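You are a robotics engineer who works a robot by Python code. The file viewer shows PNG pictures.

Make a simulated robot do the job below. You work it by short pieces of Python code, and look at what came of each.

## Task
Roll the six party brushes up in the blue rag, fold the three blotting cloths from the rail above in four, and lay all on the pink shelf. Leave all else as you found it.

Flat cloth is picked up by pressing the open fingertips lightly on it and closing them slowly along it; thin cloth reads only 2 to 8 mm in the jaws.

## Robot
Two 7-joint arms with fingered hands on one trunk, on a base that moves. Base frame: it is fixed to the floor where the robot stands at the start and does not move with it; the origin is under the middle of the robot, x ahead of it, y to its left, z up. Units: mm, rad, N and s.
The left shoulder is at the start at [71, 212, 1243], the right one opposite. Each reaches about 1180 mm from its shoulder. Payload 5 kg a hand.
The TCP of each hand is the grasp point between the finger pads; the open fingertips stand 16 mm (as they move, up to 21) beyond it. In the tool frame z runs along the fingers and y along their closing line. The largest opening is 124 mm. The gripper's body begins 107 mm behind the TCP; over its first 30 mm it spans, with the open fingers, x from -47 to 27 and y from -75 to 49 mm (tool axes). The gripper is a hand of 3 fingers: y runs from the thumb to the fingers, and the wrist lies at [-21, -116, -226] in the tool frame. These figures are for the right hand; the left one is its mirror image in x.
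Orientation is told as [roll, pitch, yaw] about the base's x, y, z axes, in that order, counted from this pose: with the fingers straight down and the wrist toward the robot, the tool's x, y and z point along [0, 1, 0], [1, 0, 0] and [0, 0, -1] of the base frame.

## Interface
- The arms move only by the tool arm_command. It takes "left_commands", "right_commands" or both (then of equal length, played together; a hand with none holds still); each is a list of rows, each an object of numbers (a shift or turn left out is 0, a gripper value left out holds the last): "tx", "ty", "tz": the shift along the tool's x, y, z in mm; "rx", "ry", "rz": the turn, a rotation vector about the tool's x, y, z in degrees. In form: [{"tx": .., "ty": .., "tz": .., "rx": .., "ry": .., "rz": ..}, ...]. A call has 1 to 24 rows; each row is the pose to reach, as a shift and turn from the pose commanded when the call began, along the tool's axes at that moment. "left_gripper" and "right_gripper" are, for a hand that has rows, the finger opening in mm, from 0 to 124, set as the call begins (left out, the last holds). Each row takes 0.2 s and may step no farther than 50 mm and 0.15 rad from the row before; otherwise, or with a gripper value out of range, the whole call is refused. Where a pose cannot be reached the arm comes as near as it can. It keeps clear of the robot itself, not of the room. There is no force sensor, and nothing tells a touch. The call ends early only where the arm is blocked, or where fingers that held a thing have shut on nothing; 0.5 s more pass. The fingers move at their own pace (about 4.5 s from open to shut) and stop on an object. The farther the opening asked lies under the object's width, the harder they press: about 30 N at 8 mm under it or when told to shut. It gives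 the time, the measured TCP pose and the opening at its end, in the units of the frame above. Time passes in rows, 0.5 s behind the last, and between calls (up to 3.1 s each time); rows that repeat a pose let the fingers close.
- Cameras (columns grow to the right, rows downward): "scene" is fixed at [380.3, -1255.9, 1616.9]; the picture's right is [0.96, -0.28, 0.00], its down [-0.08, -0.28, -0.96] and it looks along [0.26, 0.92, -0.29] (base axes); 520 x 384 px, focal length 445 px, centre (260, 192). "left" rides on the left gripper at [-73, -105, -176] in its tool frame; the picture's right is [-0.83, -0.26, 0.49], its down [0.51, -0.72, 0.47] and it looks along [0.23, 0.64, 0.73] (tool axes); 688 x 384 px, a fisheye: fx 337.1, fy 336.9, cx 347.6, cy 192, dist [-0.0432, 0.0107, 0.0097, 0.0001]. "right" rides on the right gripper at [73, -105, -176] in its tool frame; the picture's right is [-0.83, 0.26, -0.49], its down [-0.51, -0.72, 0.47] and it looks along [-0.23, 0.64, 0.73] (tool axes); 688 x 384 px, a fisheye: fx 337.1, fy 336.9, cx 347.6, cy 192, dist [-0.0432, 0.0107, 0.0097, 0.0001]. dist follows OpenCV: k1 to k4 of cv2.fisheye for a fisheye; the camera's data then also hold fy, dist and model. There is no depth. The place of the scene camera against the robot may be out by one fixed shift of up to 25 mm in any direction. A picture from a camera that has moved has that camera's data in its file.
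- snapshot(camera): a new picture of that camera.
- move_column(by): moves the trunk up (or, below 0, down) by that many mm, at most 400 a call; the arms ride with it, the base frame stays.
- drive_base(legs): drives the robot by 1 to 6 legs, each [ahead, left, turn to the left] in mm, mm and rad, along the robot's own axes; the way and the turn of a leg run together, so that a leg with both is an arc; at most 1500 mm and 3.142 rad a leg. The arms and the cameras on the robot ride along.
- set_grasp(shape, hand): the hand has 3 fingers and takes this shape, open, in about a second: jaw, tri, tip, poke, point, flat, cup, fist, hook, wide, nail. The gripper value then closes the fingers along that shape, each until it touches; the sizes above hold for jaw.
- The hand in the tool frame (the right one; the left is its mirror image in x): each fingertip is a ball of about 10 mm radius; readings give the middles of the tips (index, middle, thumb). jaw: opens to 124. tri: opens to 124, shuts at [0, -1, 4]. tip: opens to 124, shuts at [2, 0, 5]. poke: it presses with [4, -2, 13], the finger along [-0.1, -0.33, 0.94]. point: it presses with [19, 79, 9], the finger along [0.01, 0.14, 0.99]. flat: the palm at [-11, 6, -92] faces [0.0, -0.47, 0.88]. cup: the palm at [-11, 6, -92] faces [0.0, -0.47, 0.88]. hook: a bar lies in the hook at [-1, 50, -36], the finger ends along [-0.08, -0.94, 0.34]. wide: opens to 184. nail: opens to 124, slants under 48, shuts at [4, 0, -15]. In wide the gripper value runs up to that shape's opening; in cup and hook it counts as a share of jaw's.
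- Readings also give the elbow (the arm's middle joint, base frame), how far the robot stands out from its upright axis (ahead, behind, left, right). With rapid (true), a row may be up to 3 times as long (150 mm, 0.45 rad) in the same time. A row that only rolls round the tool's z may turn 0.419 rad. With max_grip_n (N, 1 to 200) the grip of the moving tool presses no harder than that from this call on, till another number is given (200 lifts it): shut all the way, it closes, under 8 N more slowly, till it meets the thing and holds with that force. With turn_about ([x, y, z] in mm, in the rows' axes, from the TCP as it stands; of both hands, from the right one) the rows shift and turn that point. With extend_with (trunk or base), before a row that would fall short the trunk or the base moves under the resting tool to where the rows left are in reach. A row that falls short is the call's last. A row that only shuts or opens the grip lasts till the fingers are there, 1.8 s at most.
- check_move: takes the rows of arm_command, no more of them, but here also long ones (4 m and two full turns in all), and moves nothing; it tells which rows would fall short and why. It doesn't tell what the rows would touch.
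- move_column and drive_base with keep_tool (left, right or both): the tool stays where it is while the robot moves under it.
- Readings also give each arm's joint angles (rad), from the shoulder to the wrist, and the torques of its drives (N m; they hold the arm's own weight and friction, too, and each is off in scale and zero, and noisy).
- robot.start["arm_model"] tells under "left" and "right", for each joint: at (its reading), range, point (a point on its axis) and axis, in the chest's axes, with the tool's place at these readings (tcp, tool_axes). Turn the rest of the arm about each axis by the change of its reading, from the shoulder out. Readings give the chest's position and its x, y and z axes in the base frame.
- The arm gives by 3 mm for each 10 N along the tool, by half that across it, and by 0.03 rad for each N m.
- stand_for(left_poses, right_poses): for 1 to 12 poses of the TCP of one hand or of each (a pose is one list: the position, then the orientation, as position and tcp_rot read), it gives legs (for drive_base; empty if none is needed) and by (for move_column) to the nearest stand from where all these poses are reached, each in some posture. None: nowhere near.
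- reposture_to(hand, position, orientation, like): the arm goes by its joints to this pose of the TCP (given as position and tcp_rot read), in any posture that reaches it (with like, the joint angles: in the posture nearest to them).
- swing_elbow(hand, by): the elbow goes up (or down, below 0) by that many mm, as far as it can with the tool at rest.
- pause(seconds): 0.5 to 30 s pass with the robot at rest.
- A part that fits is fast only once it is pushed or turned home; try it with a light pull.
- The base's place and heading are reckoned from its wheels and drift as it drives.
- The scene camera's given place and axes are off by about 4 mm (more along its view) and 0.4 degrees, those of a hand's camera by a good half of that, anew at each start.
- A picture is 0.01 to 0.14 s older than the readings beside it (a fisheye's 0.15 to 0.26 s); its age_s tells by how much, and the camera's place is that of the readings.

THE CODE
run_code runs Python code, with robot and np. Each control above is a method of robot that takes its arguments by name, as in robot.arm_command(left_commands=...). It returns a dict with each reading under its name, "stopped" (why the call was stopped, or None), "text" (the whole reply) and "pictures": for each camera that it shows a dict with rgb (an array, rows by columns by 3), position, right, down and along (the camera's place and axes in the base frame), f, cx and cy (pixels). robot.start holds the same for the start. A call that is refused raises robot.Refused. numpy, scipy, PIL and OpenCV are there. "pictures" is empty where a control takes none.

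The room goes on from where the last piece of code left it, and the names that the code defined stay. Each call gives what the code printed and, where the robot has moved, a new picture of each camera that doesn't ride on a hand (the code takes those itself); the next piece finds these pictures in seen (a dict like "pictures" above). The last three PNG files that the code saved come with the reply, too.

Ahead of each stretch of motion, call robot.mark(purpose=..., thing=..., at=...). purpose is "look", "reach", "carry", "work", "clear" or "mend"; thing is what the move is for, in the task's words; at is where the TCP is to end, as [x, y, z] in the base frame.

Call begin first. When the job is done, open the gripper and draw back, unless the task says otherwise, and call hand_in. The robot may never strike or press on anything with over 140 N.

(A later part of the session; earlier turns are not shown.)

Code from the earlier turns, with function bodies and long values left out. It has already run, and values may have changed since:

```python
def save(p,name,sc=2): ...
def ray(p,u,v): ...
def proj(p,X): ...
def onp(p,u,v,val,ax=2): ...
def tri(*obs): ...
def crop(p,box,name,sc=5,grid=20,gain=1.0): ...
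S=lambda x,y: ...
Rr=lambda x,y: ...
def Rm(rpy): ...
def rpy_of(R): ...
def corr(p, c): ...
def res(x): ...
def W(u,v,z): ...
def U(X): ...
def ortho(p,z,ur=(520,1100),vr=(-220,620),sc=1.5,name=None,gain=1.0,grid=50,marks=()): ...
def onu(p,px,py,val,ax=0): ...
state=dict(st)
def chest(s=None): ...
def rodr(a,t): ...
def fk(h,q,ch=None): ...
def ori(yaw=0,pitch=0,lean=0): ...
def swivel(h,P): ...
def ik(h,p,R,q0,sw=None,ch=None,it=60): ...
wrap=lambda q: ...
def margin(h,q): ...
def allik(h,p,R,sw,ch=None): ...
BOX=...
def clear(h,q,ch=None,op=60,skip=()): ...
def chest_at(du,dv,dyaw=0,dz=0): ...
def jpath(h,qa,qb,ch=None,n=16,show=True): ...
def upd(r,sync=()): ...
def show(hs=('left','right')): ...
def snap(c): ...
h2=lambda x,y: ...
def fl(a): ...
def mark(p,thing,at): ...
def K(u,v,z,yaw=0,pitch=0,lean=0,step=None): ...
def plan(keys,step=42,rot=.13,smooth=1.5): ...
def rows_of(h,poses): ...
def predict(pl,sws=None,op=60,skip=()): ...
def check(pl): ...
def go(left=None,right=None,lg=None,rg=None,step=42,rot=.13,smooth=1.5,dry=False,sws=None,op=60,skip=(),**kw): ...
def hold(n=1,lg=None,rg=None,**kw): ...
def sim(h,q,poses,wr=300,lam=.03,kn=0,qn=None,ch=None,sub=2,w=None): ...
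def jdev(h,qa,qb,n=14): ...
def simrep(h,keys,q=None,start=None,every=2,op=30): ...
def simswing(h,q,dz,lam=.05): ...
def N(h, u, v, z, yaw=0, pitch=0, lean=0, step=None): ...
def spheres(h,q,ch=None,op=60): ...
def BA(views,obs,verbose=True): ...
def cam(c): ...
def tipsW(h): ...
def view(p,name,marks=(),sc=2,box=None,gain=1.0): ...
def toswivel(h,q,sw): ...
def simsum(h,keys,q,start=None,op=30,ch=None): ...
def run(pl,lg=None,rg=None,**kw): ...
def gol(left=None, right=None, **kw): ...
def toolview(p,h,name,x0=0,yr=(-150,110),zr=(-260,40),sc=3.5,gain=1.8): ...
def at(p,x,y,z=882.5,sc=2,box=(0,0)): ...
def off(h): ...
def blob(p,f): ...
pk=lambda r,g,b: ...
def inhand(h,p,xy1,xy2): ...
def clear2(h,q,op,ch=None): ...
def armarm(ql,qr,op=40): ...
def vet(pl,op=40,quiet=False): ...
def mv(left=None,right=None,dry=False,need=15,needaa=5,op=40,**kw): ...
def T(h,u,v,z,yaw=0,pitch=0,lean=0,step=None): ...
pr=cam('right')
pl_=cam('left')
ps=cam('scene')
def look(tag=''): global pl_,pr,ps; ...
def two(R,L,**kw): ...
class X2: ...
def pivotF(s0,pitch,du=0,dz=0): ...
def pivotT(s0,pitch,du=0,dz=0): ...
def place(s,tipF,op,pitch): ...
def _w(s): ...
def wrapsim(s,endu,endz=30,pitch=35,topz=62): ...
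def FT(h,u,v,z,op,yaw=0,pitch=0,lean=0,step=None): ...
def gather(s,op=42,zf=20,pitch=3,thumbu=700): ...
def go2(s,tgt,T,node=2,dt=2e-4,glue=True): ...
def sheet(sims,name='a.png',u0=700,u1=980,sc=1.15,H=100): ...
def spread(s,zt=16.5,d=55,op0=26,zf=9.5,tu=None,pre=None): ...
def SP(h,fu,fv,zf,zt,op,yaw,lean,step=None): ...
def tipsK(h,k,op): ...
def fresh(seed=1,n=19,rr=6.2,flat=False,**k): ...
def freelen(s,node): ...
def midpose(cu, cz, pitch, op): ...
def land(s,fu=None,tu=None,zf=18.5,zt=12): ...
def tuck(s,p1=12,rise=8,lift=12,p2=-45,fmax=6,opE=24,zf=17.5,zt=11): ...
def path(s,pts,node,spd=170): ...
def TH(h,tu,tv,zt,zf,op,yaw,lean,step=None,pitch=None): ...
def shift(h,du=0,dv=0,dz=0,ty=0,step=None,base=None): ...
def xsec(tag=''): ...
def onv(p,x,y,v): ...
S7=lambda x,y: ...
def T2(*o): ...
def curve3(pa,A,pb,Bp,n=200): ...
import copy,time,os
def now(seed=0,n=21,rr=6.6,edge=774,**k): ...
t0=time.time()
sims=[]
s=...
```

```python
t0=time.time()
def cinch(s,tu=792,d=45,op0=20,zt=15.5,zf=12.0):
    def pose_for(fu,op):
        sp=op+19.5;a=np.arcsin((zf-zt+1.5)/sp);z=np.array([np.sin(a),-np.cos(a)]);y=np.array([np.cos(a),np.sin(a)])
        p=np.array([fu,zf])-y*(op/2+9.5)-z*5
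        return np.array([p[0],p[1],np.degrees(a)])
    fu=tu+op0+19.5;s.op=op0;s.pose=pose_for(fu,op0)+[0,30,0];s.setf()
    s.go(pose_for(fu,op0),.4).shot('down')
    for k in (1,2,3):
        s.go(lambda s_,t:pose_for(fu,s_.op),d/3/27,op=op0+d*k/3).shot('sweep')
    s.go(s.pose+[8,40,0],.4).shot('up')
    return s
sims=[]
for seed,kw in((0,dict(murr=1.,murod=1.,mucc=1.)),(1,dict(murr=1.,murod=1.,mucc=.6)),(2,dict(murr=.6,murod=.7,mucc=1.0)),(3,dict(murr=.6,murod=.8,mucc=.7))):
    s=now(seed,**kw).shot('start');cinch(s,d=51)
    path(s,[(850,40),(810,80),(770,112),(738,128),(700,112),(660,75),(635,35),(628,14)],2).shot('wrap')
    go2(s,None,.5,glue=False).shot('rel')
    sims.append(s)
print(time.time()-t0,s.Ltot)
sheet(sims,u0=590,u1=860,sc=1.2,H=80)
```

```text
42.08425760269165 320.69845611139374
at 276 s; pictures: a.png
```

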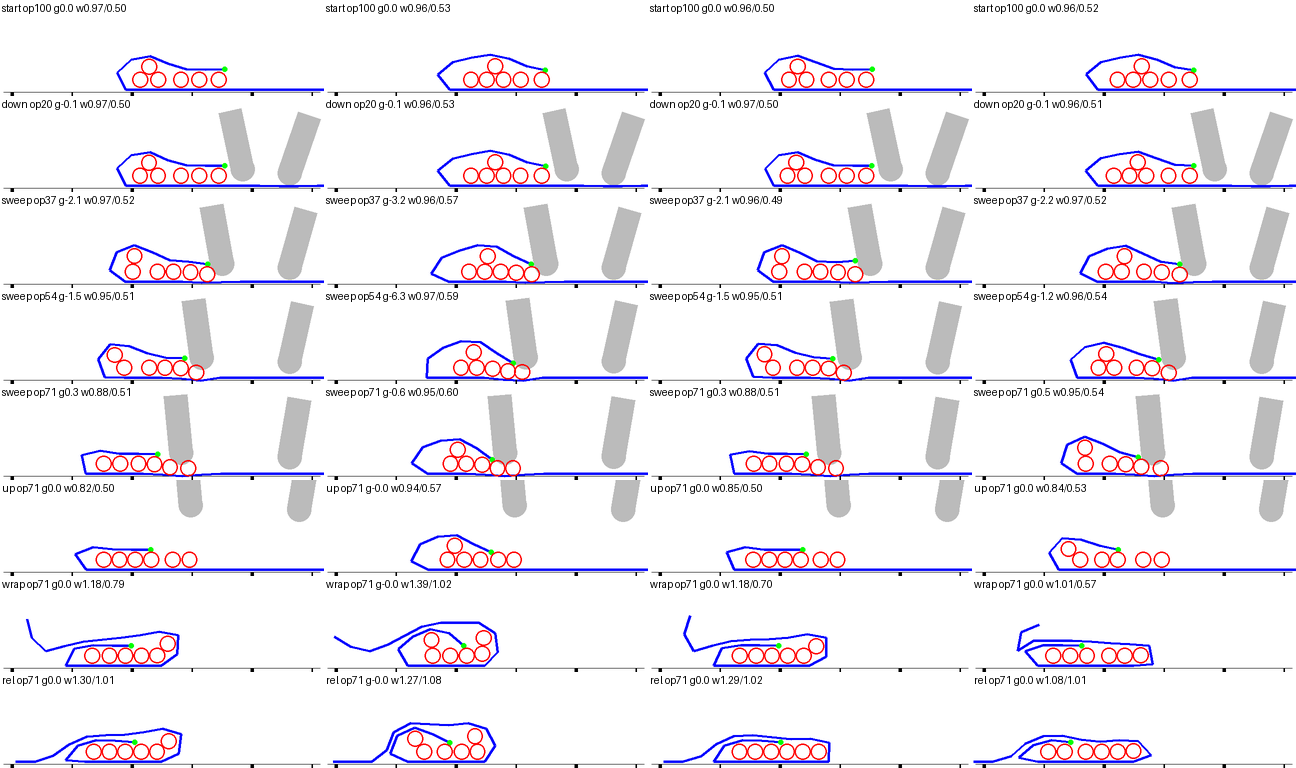

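```python
view(pr,'a.png',sc=4,box=(0,40,380,370),gain=1.7)
view(pl_,'b.png',sc=4,box=(320,40,688,360),gain=1.7)
print(U(pr['position']),U(pl_['position']),U(ps['position']))
for nm,p,pts in(('R green',pr,[(335,225),(420,285),(490,335),(565,392)]),('L green',pl_,[(855,338),(940,295),(1028,256),(1112,212)])):
    print(nm,[at(p,x,y,z=893) for x,y in pts])
print('R fold',[at(pr,x,y,z=887) for x,y in[(130,298),(230,368),(330,435),(430,515),(530,605),(610,675)]])
print('L fold',[at(pl_,x,y,z=889) for x,y in[(790,612),(880,550),(980,488),(1100,405),(1230,335),(1340,288)]])
print(T2((pr,565/2-.5,392/2-.5),(pl_,1112/2-.5,212/2-.5)))
```

```text
[ 555.22309955  139.92416844 1048.30151553] [ 560.17271803  271.024594   1045.13102412] [  736.33798841 -1082.4466995   1596.96721355]
R green [array([775. , 253.5, 893. ]), array([770.2, 205.1, 893. ]), array([765.7, 169.4, 893. ]), array([758.7, 132.9, 893. ])]
L green [array([780.9, 249.5, 893. ]), array([775.7, 211.3, 893. ]), array([766.7, 172.2, 893. ]), array([761. , 129.1, 893. ])]
R fold [array([683.5, 284.3, 887. ]), array([685.7, 234.4, 887. ]), array([686.3, 192.3, 887. ]), array([680.3, 152.3, 887. ]), array([668.8, 114.2, 887. ]), array([658.5,  85.2, 887. ])]
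L fold [array([681.1, 311.5, 889. ]), array([685.7, 279.7, 889. ]), array([686.4, 244.9, 889. ]), array([687.3, 198.6, 889. ]), array([677.9, 146.5, 889. ]), array([662.7, 100.2, 889. ])]
(array([755., 133., 897.]), [0.7, 0.7])
at 276 s; pictures: a.png, b.png
```

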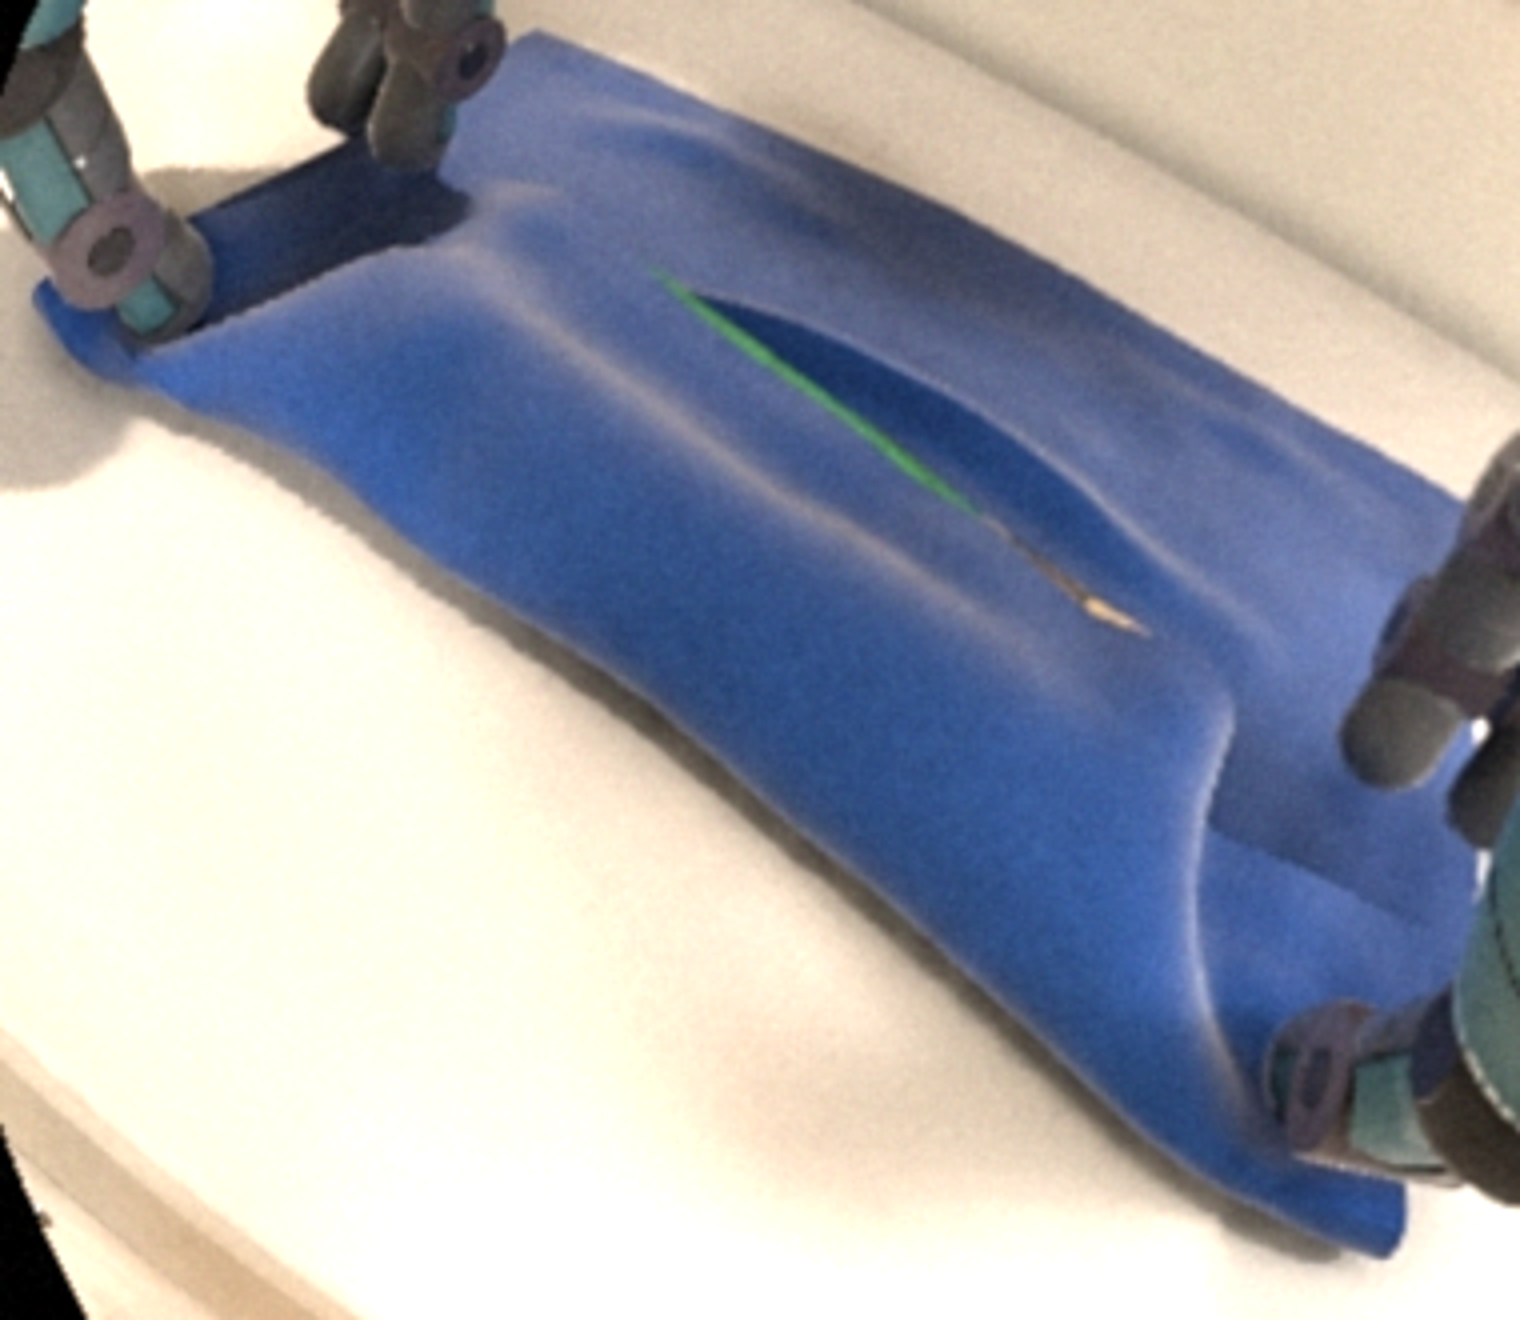

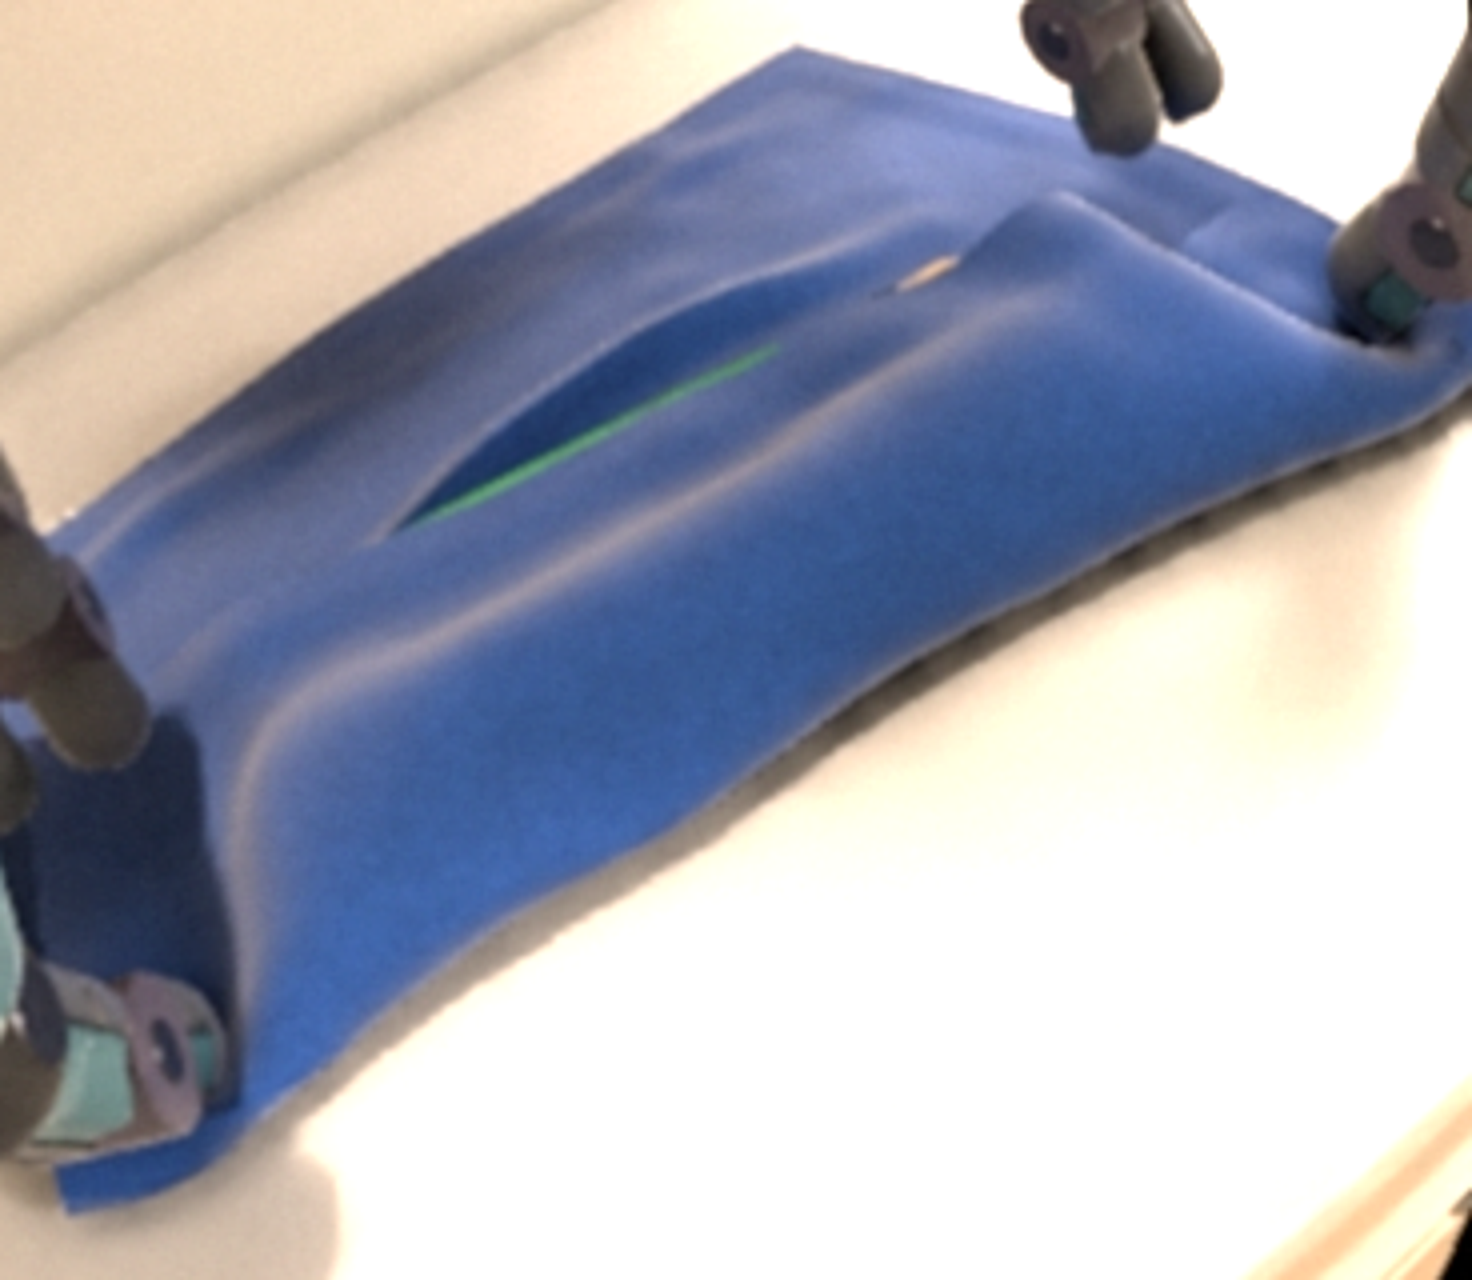

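```python
mark('reach','tail of the blue rag',(878,125,915))
Lp=TH('left',826,290,891.3+22,888.7+22,52,-7,4);Rp=TH('right',841,118,889.3+22,886.7+22,52,12,-4)
L=[shift('left',2,0,32,step=20),TH('left',780,305,932,0,52,-5,3,pitch=8),Lp]
R=[shift('right',2,0,36,step=20),TH('right',780,100,934,0,52,7,-3,pitch=8),Rp]
print(tipsK('left',Lp,52),tipsK('right',Rp,52))
pl,Q=mv(left=L,right=R,op=52,step=32,dry=True)
```

```text
[[896.  272.7 911.6]
 [899.2 296.9 909.8]
 [826.  290.  913.3]] [[909.2 141.3 909.6]
 [914.5 117.5 907.8]
 [841.  118.  911.3]]
 vet 9 rows {'left': ((15, 'flange', 'shelf', 8), 'marg', (0.59, 2), 'sw', 19, 'err', 0), 'right': ((-7, 'wrist', 'shelf', 8), 'marg', (0.47, 6), 'sw', 59, 'err', 0)} arms (20, 'cam', 'cam', 8)
 check: every row is in reach
left fingertips at the last pose, as now bent (base frame): [[932.0, -2.0, 912.0], [942.0, 21.0, 910.0], [880.0, 31.0, 913.0]]
right fingertips at the last pose, as now bent (base frame): [[905.0, -133.0, 911.0], [903.0, -157.0, 908.0], [844.0, -136.0, 910.0]]
at 276 s; pictures: scene
```

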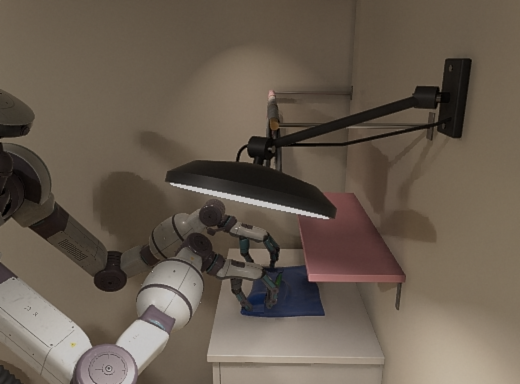

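```python
q0=np.array(state['right_joint angles'])
for dz in (0,10,22):
  for tu,dzf in ((841,0),(841,8),(831,0),(821,0)):
    k=TH('right',tu,118,889.3+dz,886.7+dz+dzf,52,12,-4)
    pl=plan({'right':[R[0],R[1],k]});Q=sim('right',q0,pl['right']);q=Q[-1]
    out=[]
    for n,c,r in spheres('right',q,None,52):
        c=U(c);lo,hi=BOX['shelf'];d=np.linalg.norm(np.maximum(0,np.maximum(np.array(lo)-c,c-np.array(hi))))-r
        if d<40: out.append((n,c.round().astype(int).tolist(),round(d)))
    print(dz,tu,dzf,U(k[0]).round(),out)
```

```text
0 841 0 [877. 125. 892.] [('wrist', [749, 85, 1104], 39), ('wrist', [771, 65, 1116], 15), ('wrist', [794, 45, 1128], -8), ('flange', [806, 76, 1069], 23)]
0 841 8 [876. 125. 896.] [('wrist', [769, 42, 1121], 17), ('flange', [786, 72, 1063], 38)]
0 831 0 [867. 125. 892.] [('wrist', [761, 65, 1116], 25), ('wrist', [784, 46, 1128], 2), ('flange', [796, 76, 1069], 28)]
0 821 0 [857. 125. 892.] [('wrist', [751, 65, 1116], 35), ('wrist', [774, 46, 1128], 12), ('flange', [786, 76, 1069], 33)]
10 841 0 [877. 125. 902.] [('wrist', [749, 85, 1114], 37), ('wrist', [771, 65, 1126], 15), ('wrist', [794, 45, 1138], -8), ('flange', [806, 76, 1079], 14)]
10 841 8 [876. 125. 906.] [('wrist', [747, 60, 1116], 39), ('wrist', [769, 42, 1131], 17), ('flange', [786, 72, 1073], 30)]
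10 831 0 [867. 125. 902.] [('wrist', [761, 65, 1126], 25), ('wrist', [784, 46, 1138], 2), ('flange', [796, 76, 1079], 19)]
10 821 0 [857. 125. 902.] [('wrist', [751, 65, 1126], 35), ('wrist', [774, 46, 1138], 12), ('flange', [786, 76, 1079], 25)]
22 841 0 [877. 125. 914.] [('wrist', [749, 85, 1126], 37), ('wrist', [771, 65, 1138], 15), ('wrist', [794, 45, 1150], -7), ('flange', [806, 76, 1091], 4)]
22 841 8 [876. 125. 918.] [('wrist', [747, 60, 1128], 39), ('wrist', [769, 42, 1143], 17), ('flange', [786, 72, 1085], 21)]
22 831 0 [867. 125. 914.] [('wrist', [761, 65, 1138], 25), ('wrist', [784, 46, 1150], 2), ('flange', [796, 76, 1091], 10)]
22 821 0 [857. 125. 914.] [('wrist', [751, 65, 1138], 35), ('wrist', [774, 46, 1150], 12), ('flange', [786, 76, 1091], 17)]
at 276 s; pictures: none, as the robot has not moved
```

```python
q0=np.array(state['right_joint angles']);ql=np.array(state['left_joint angles'])
for tu in (841,826):
 for yr,lr in ((12,-4),(5,-4),(0,-4),(0,-8),(-5,-8)):
    k=TH('right',tu,118,889.3,886.7,52,yr,lr)
    pl=plan({'right':[R[0],R[1],k]});Q=sim('right',q0,pl['right']);q=Q[-1]
    res=[]
    for yl,ll,vl in ((-7,4,290),(-12,4,298),(-12,8,298)):
        kl=TH('left',tu-15,vl,891.3,888.7,52,yl,ll);pll=plan({'left':[L[0],L[1],kl]});Ql=sim('left',ql,pll['left'])
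        res.append((armarm(Ql[-1],q,52)[0],clear2('left',Ql[-1],52)[0]))
    print(tu,yr,lr,clear2('right',q,52),round(swivel('right',fk('right',q)[2])),res)
```

```text
841 12 -4 (-8, 'wrist', 'shelf') 60 [(20, 31), (36, 28), (48, 27)]
841 5 -4 (-1, 'wrist', 'shelf') 59 [(12, 31), (28, 28), (40, 27)]
841 0 -4 (3, 'wrist', 'shelf') 58 [(8, 31), (23, 28), (35, 27)]
841 0 -8 (3, 'wrist', 'shelf') 57 [(20, 31), (35, 28), (47, 27)]
841 -5 -8 (8, 'wrist', 'shelf') 57 [(16, 31), (31, 28), (43, 27)]
826 12 -4 (7, 'wrist', 'shelf') 60 [(20, 41), (36, 38), (48, 39)]
826 5 -4 (14, 'wrist', 'shelf') 59 [(12, 41), (28, 38), (40, 39)]
826 0 -4 (18, 'wrist', 'shelf') 59 [(8, 41), (23, 38), (35, 39)]
826 0 -8 (18, 'wrist', 'shelf') 58 [(20, 41), (35, 38), (47, 39)]
826 -5 -8 (23, 'wrist', 'shelf') 57 [(16, 41), (31, 38), (43, 39)]
at 276 s; pictures: none, as the robot has not moved
```

```python
mark('work','blue rag with the party brushes',(690,77,907))
Lp=TH('left',826,292,891.3+20,888.7+20+3,52,-9,4);Rp=TH('right',822,120,889.3+20,886.7+20+3,52,7,-4)
r1=TH('right',660,77.3,892.3,0,40,1,-2,pitch=18,step=9)
L=[shift('left'),shift('left',2,0,32,step=20),TH('left',778,308,932,0,52,-6,3,pitch=8),Lp]
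R=[r1,shift('right',2,0,36,step=20,base=r1),TH('right',760,100,936,0,52,5,-3,pitch=8),Rp]
mv(right=[r1],smooth=.6)
mark('reach','tail of the blue rag',(858,125,913))
mv(left=L[1:],right=R[1:],op=52,step=32,lg=52,rg=52)
look();show()
ortho(pr,881,ur=(620,980),vr=(0,400),sc=2.5,name='a.png',gain=1.8)
ortho(pl_,883,ur=(620,980),vr=(0,400),sc=2.5,name='b.png',gain=1.8);None
```

```text
vet 4 rows {'right': ((102, 'body', 'table', 0), 'marg', (0.45, 6), 'sw', 62, 'err', 0)} arms (75, 'cam', 'cam', 0)
 off right [0.  0.  2.5]
 vet 9 rows {'left': ((22, 'flange', 'shelf', 8), 'marg', (0.6, 2), 'sw', 20, 'err', 0), 'right': ((25, 'wrist', 'shelf', 8), 'marg', (0.43, 6), 'sw', 59, 'err', 0)} arms (18, 'cam', 'cam', 8)
left tcp [861.3 286.7 916.2] ypl [-9.   2.3  3.9] w 51.1 q [ 1.36  0.22 -0.3   1.18  0.55 -1.33 -0.08] sw 22 elb [330. 346. 978.] (22, 'flange', 'shelf')
right tcp [857.2 123.9 914.1] ypl [ 7.   2.2 -4.2] w 53.7 q [ 1.58  0.31 -1.04  1.3   0.56 -1.29  0.91] sw 59 elb [ 473. -274. 1056.] (25, 'wrist', 'shelf')
t 279.5 stopped None base [-78.3, -7.9, -0.133] chest [-25.8, -17.4, 1253.1] [-438.0, 126.0]
at 279 s; pictures: scene, c.png, a.png, b.png
```

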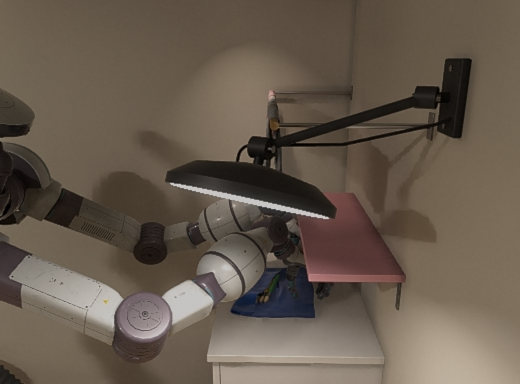

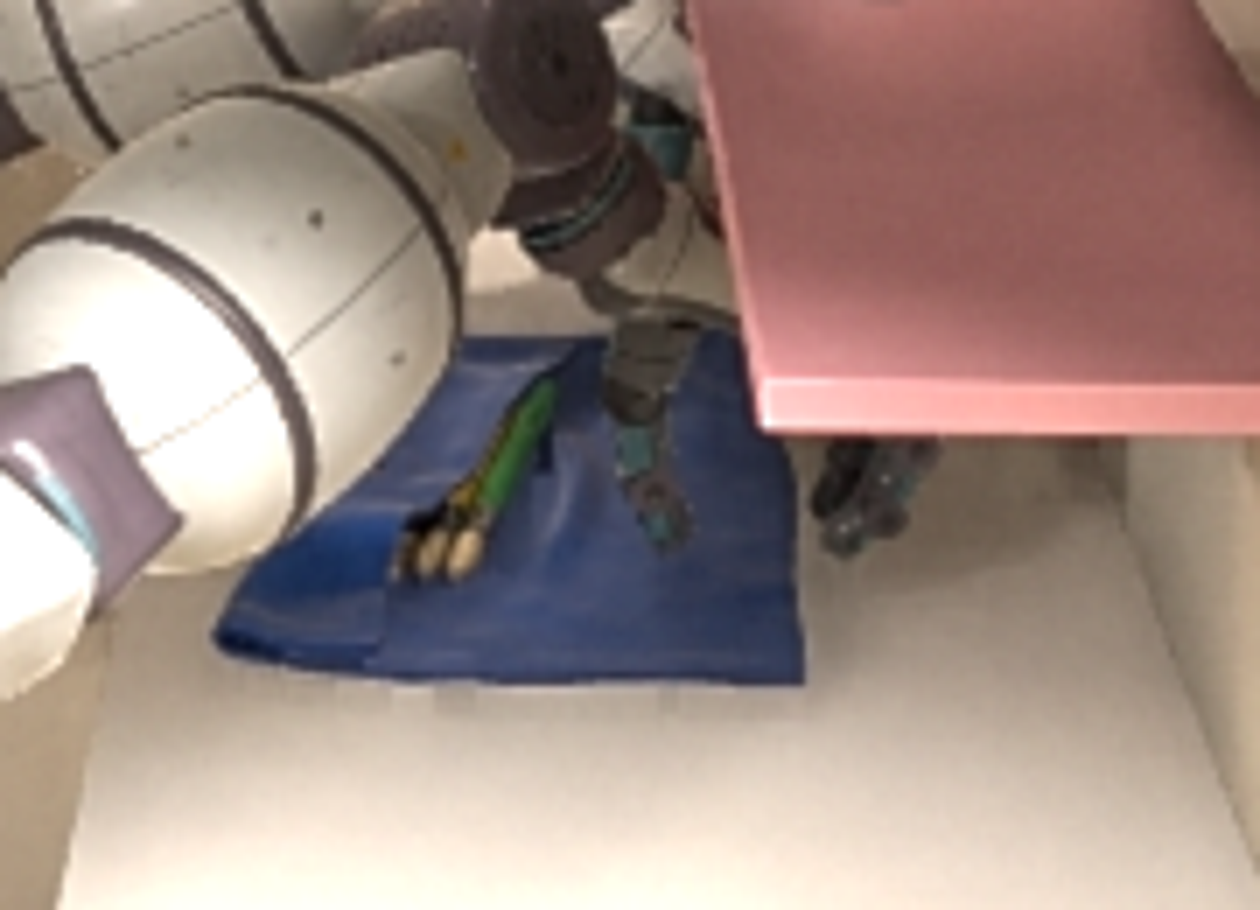

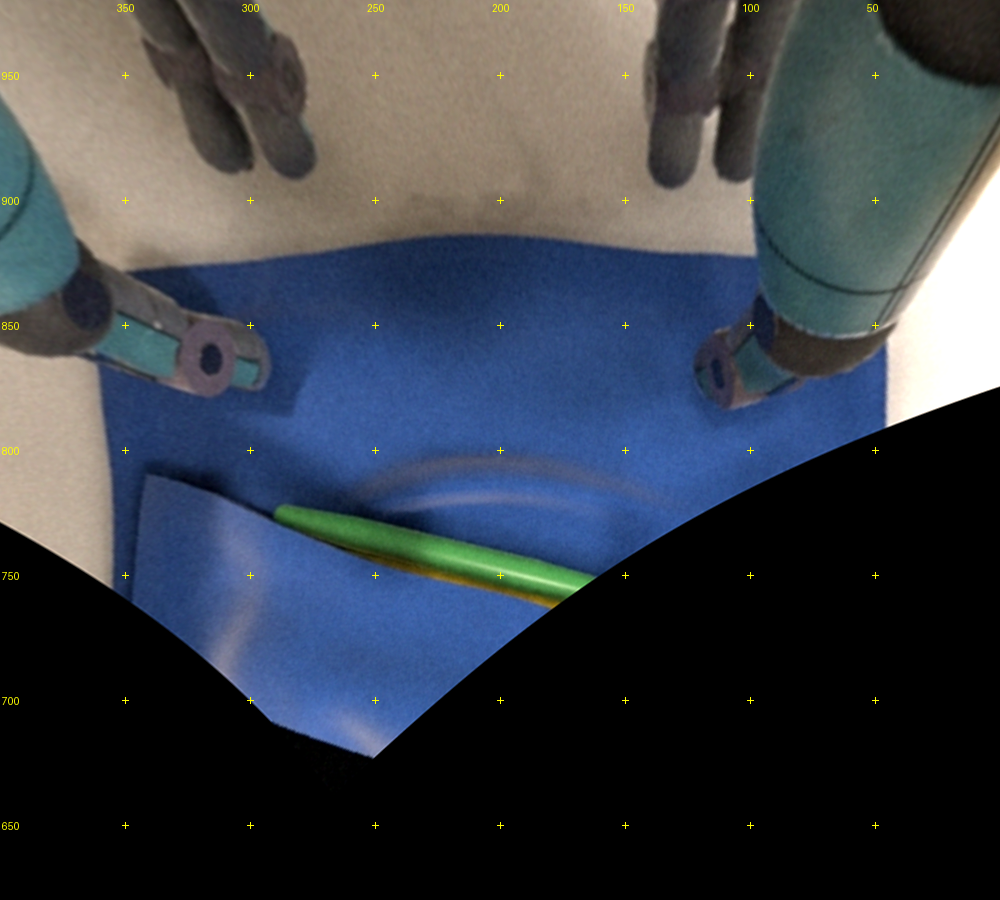

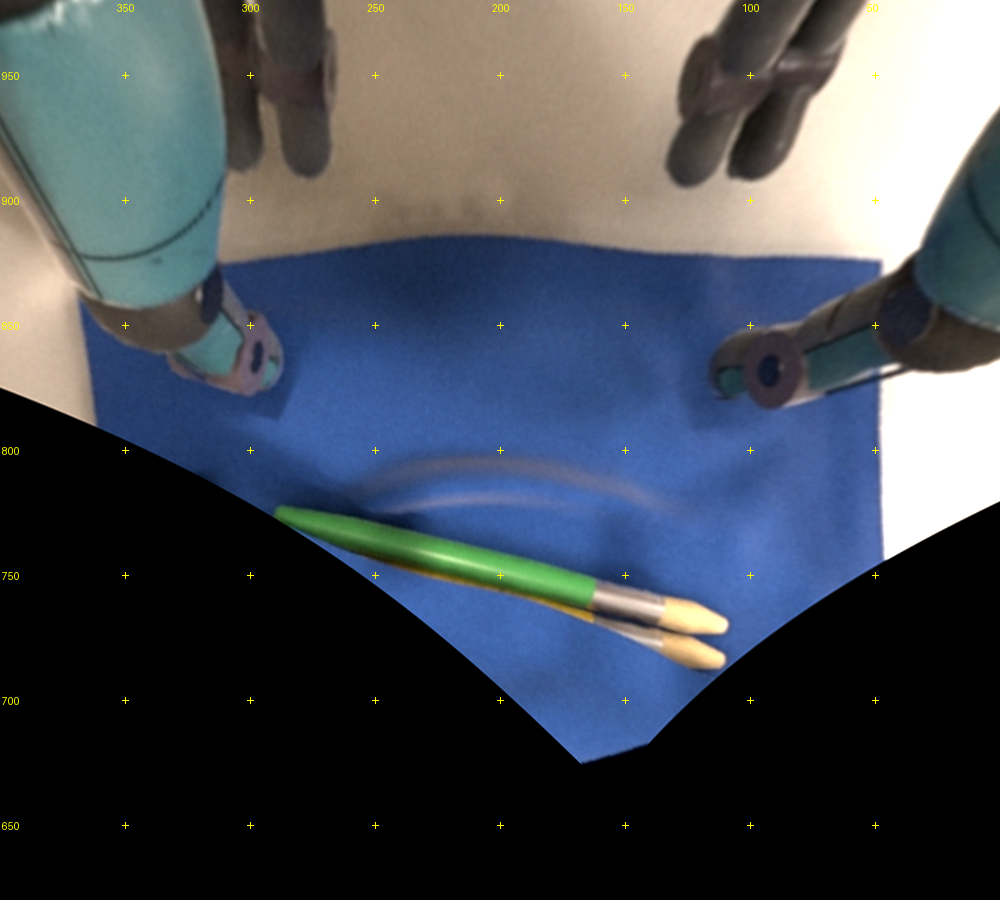

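```python
Lp=TH('left',813.5,292,891.3,888.7,52,-9,4,step=7);Rp=TH('right',815.5,120,889.3,886.7,52,7,-4,step=7)
La=(Lp[0]+[0,0,8],Lp[1],14);Ra=(Rp[0]+[0,0,8],Rp[1],14)
print(tipsK('left',Lp,52),tipsK('right',Rp,52))
mv(left=[La,Lp],right=[Ra,Rp],op=52,smooth=.8)
mark('work','tail of the blue rag',(828,122,892))
pl=plan({'left':[shift('left',ty=-22,step=2.5)],'right':[shift('right',ty=-22,step=2.5)]},smooth=.3)
for h in pl: pl[h]+=[pl[h][-1]]*3
run(pl,lg=0,rg=0,max_grip_n=20)
look();show();print(tipsW('left'),tipsW('right'))
```

```text
[[882.9 272.3 889.6]
 [886.9 296.4 887.8]
 [813.5 292.  891.3]] [[885.5 137.3 887.6]
 [888.7 113.1 885.8]
 [815.5 120.  889.3]]
 vet 4 rows {'left': ((25, 'flange', 'shelf', 0), 'marg', (0.62, 2), 'sw', 22, 'err', 0), 'right': ((22, 'wrist', 'shelf', 2), 'marg', (0.7, 2), 'sw', 58, 'err', 0)} arms (16, 'cam', 'cam', 1)
 off left [-0.2  0.3  2.2]
 off right [-0.8 -0.   1.9]
 off left [-0.8 -2.1  1.9]
 off right [-1.3  0.5  2.7]
left tcp [826.9 287.8 896.3] ypl [-9.  -0.   3.9] w 0.0 q [ 1.3   0.25 -0.3   1.28  0.55 -1.39 -0.05] sw 23 elb [308. 355. 955.] (53, 'flange', 'shelf')
right tcp [828.5 122.  895.1] ypl [ 7.1 -0.3 -4.1] w 0.0 q [ 1.56  0.33 -1.06  1.36  0.58 -1.33  0.93] sw 59 elb [ 467. -284. 1044.] (44, 'wrist', 'shelf')
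t 283.7 stopped None base [-78.3, -7.9, -0.133] chest [-26.8, -17.8, 1252.5] [-438.0, 126.0]
[[829.70715103 281.95782277 891.25221802]
 [831.50373757 303.44696132 890.58949559]
 [812.62154089 292.31512069 893.14385907]] [[836.25710053 131.23019713 889.92325999]
 [833.97331623 107.35596045 889.28674422]
 [815.34216237 120.32430844 890.44952391]]
at 284 s; pictures: scene, a.png, b.png, c.png
```

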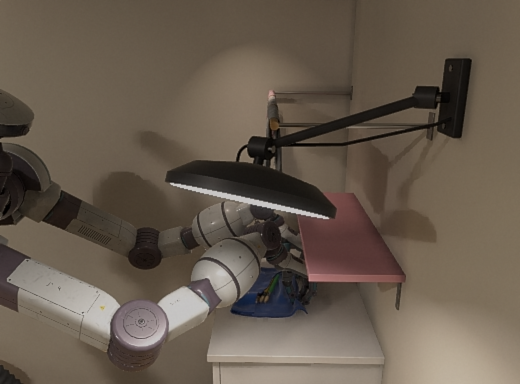

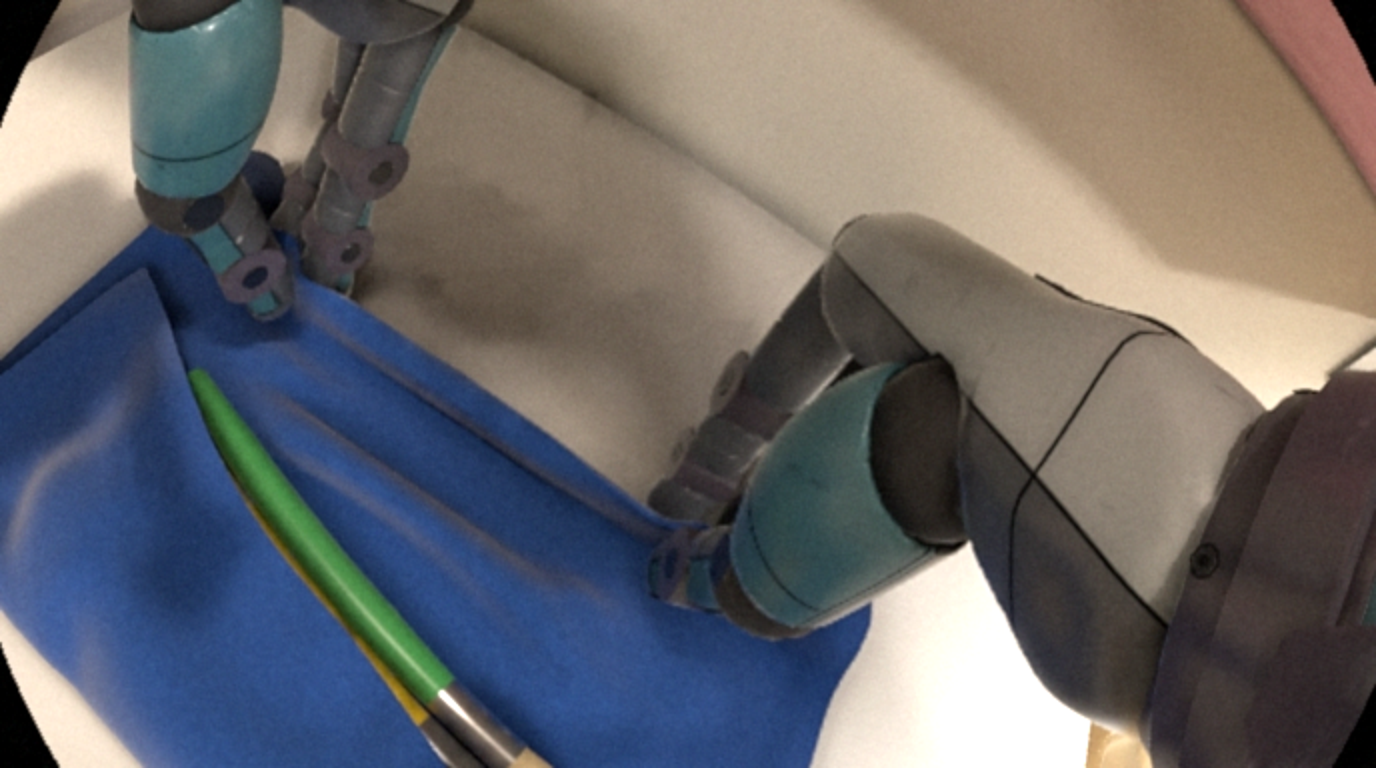

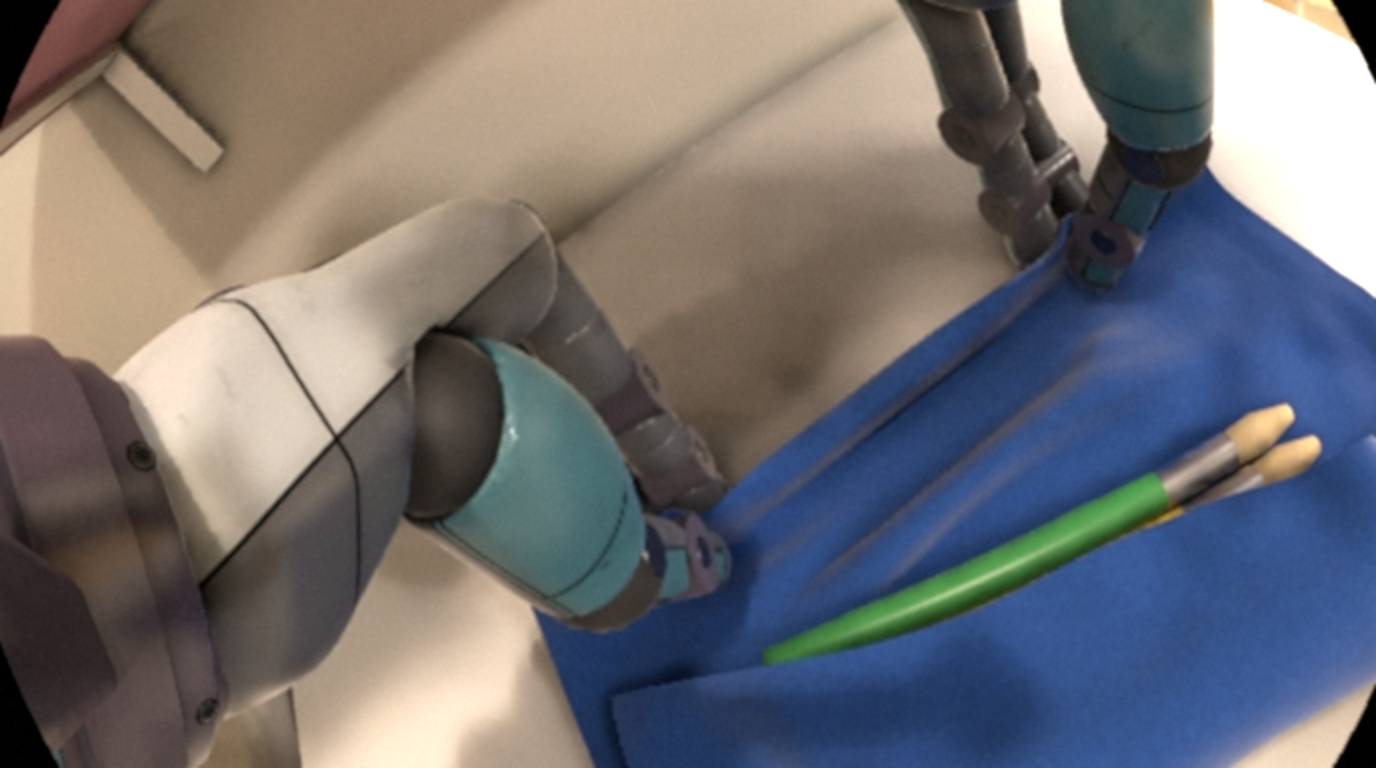

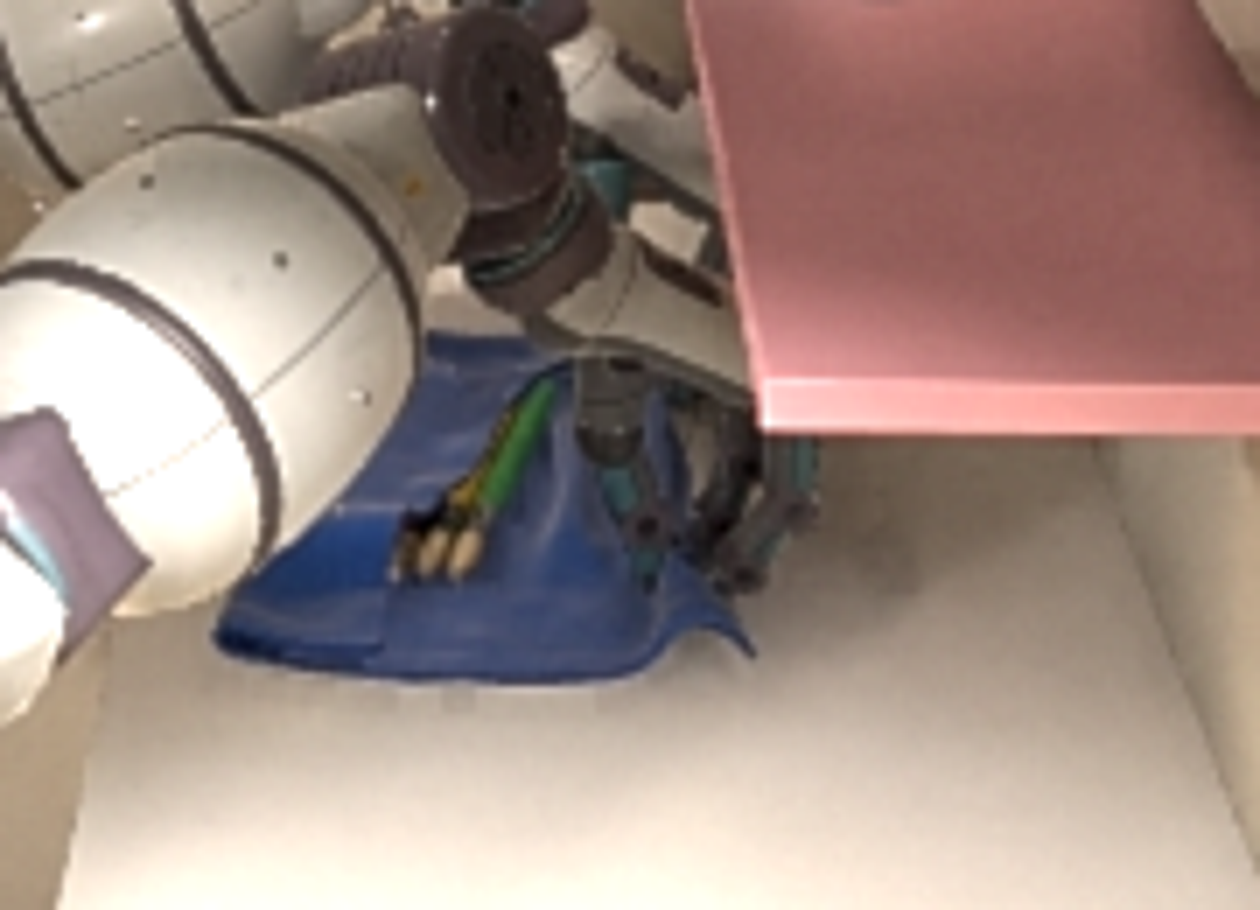

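```python
mark('work','tail of the blue rag',(795,122,963))
L=[K(842,288.5,906,-9,6,4,step=8),K(828,289,932,-9,8,4,step=9),K(795,289,965,-9,9,4,step=8)]
R=[K(844,121,904,7,6,-4,step=8),K(830,120.5,930,7,8,-4,step=9),K(797,120.5,963,7,9,-4,step=8)]
mv(left=L,right=R,op=0,smooth=1.5)
look();show()
```

```text
vet 13 rows {'left': ((20, 'palm', 'shelf', 11), 'marg', (0.61, 6), 'sw', 22, 'err', 0), 'right': ((20, 'palm', 'shelf', 12), 'marg', (0.61, 6), 'sw', 60, 'err', 0)} arms (22, 'cam', 'cam', 0)
left tcp [795.3 288.3 964.8] ypl [-8.9  8.9  4. ] w 0.0 q [ 1.23  0.3  -0.25  1.53  0.57 -1.4  -0.  ] sw 22 elb [278. 374. 934.] (19, 'palm', 'shelf')
right tcp [797.3 120.8 962.3] ypl [ 7.1  9.1 -4. ] w 0.0 q [ 1.55  0.4  -1.05  1.61  0.46 -1.39  1.04] sw 60 elb [ 462. -318. 1049.] (21, 'palm', 'shelf')
t 287.1 stopped None base [-78.3, -7.9, -0.133] chest [-25.6, -17.4, 1253.5] [-438.0, 126.0]
at 287 s; pictures: scene, a.png, b.png, c.png
```

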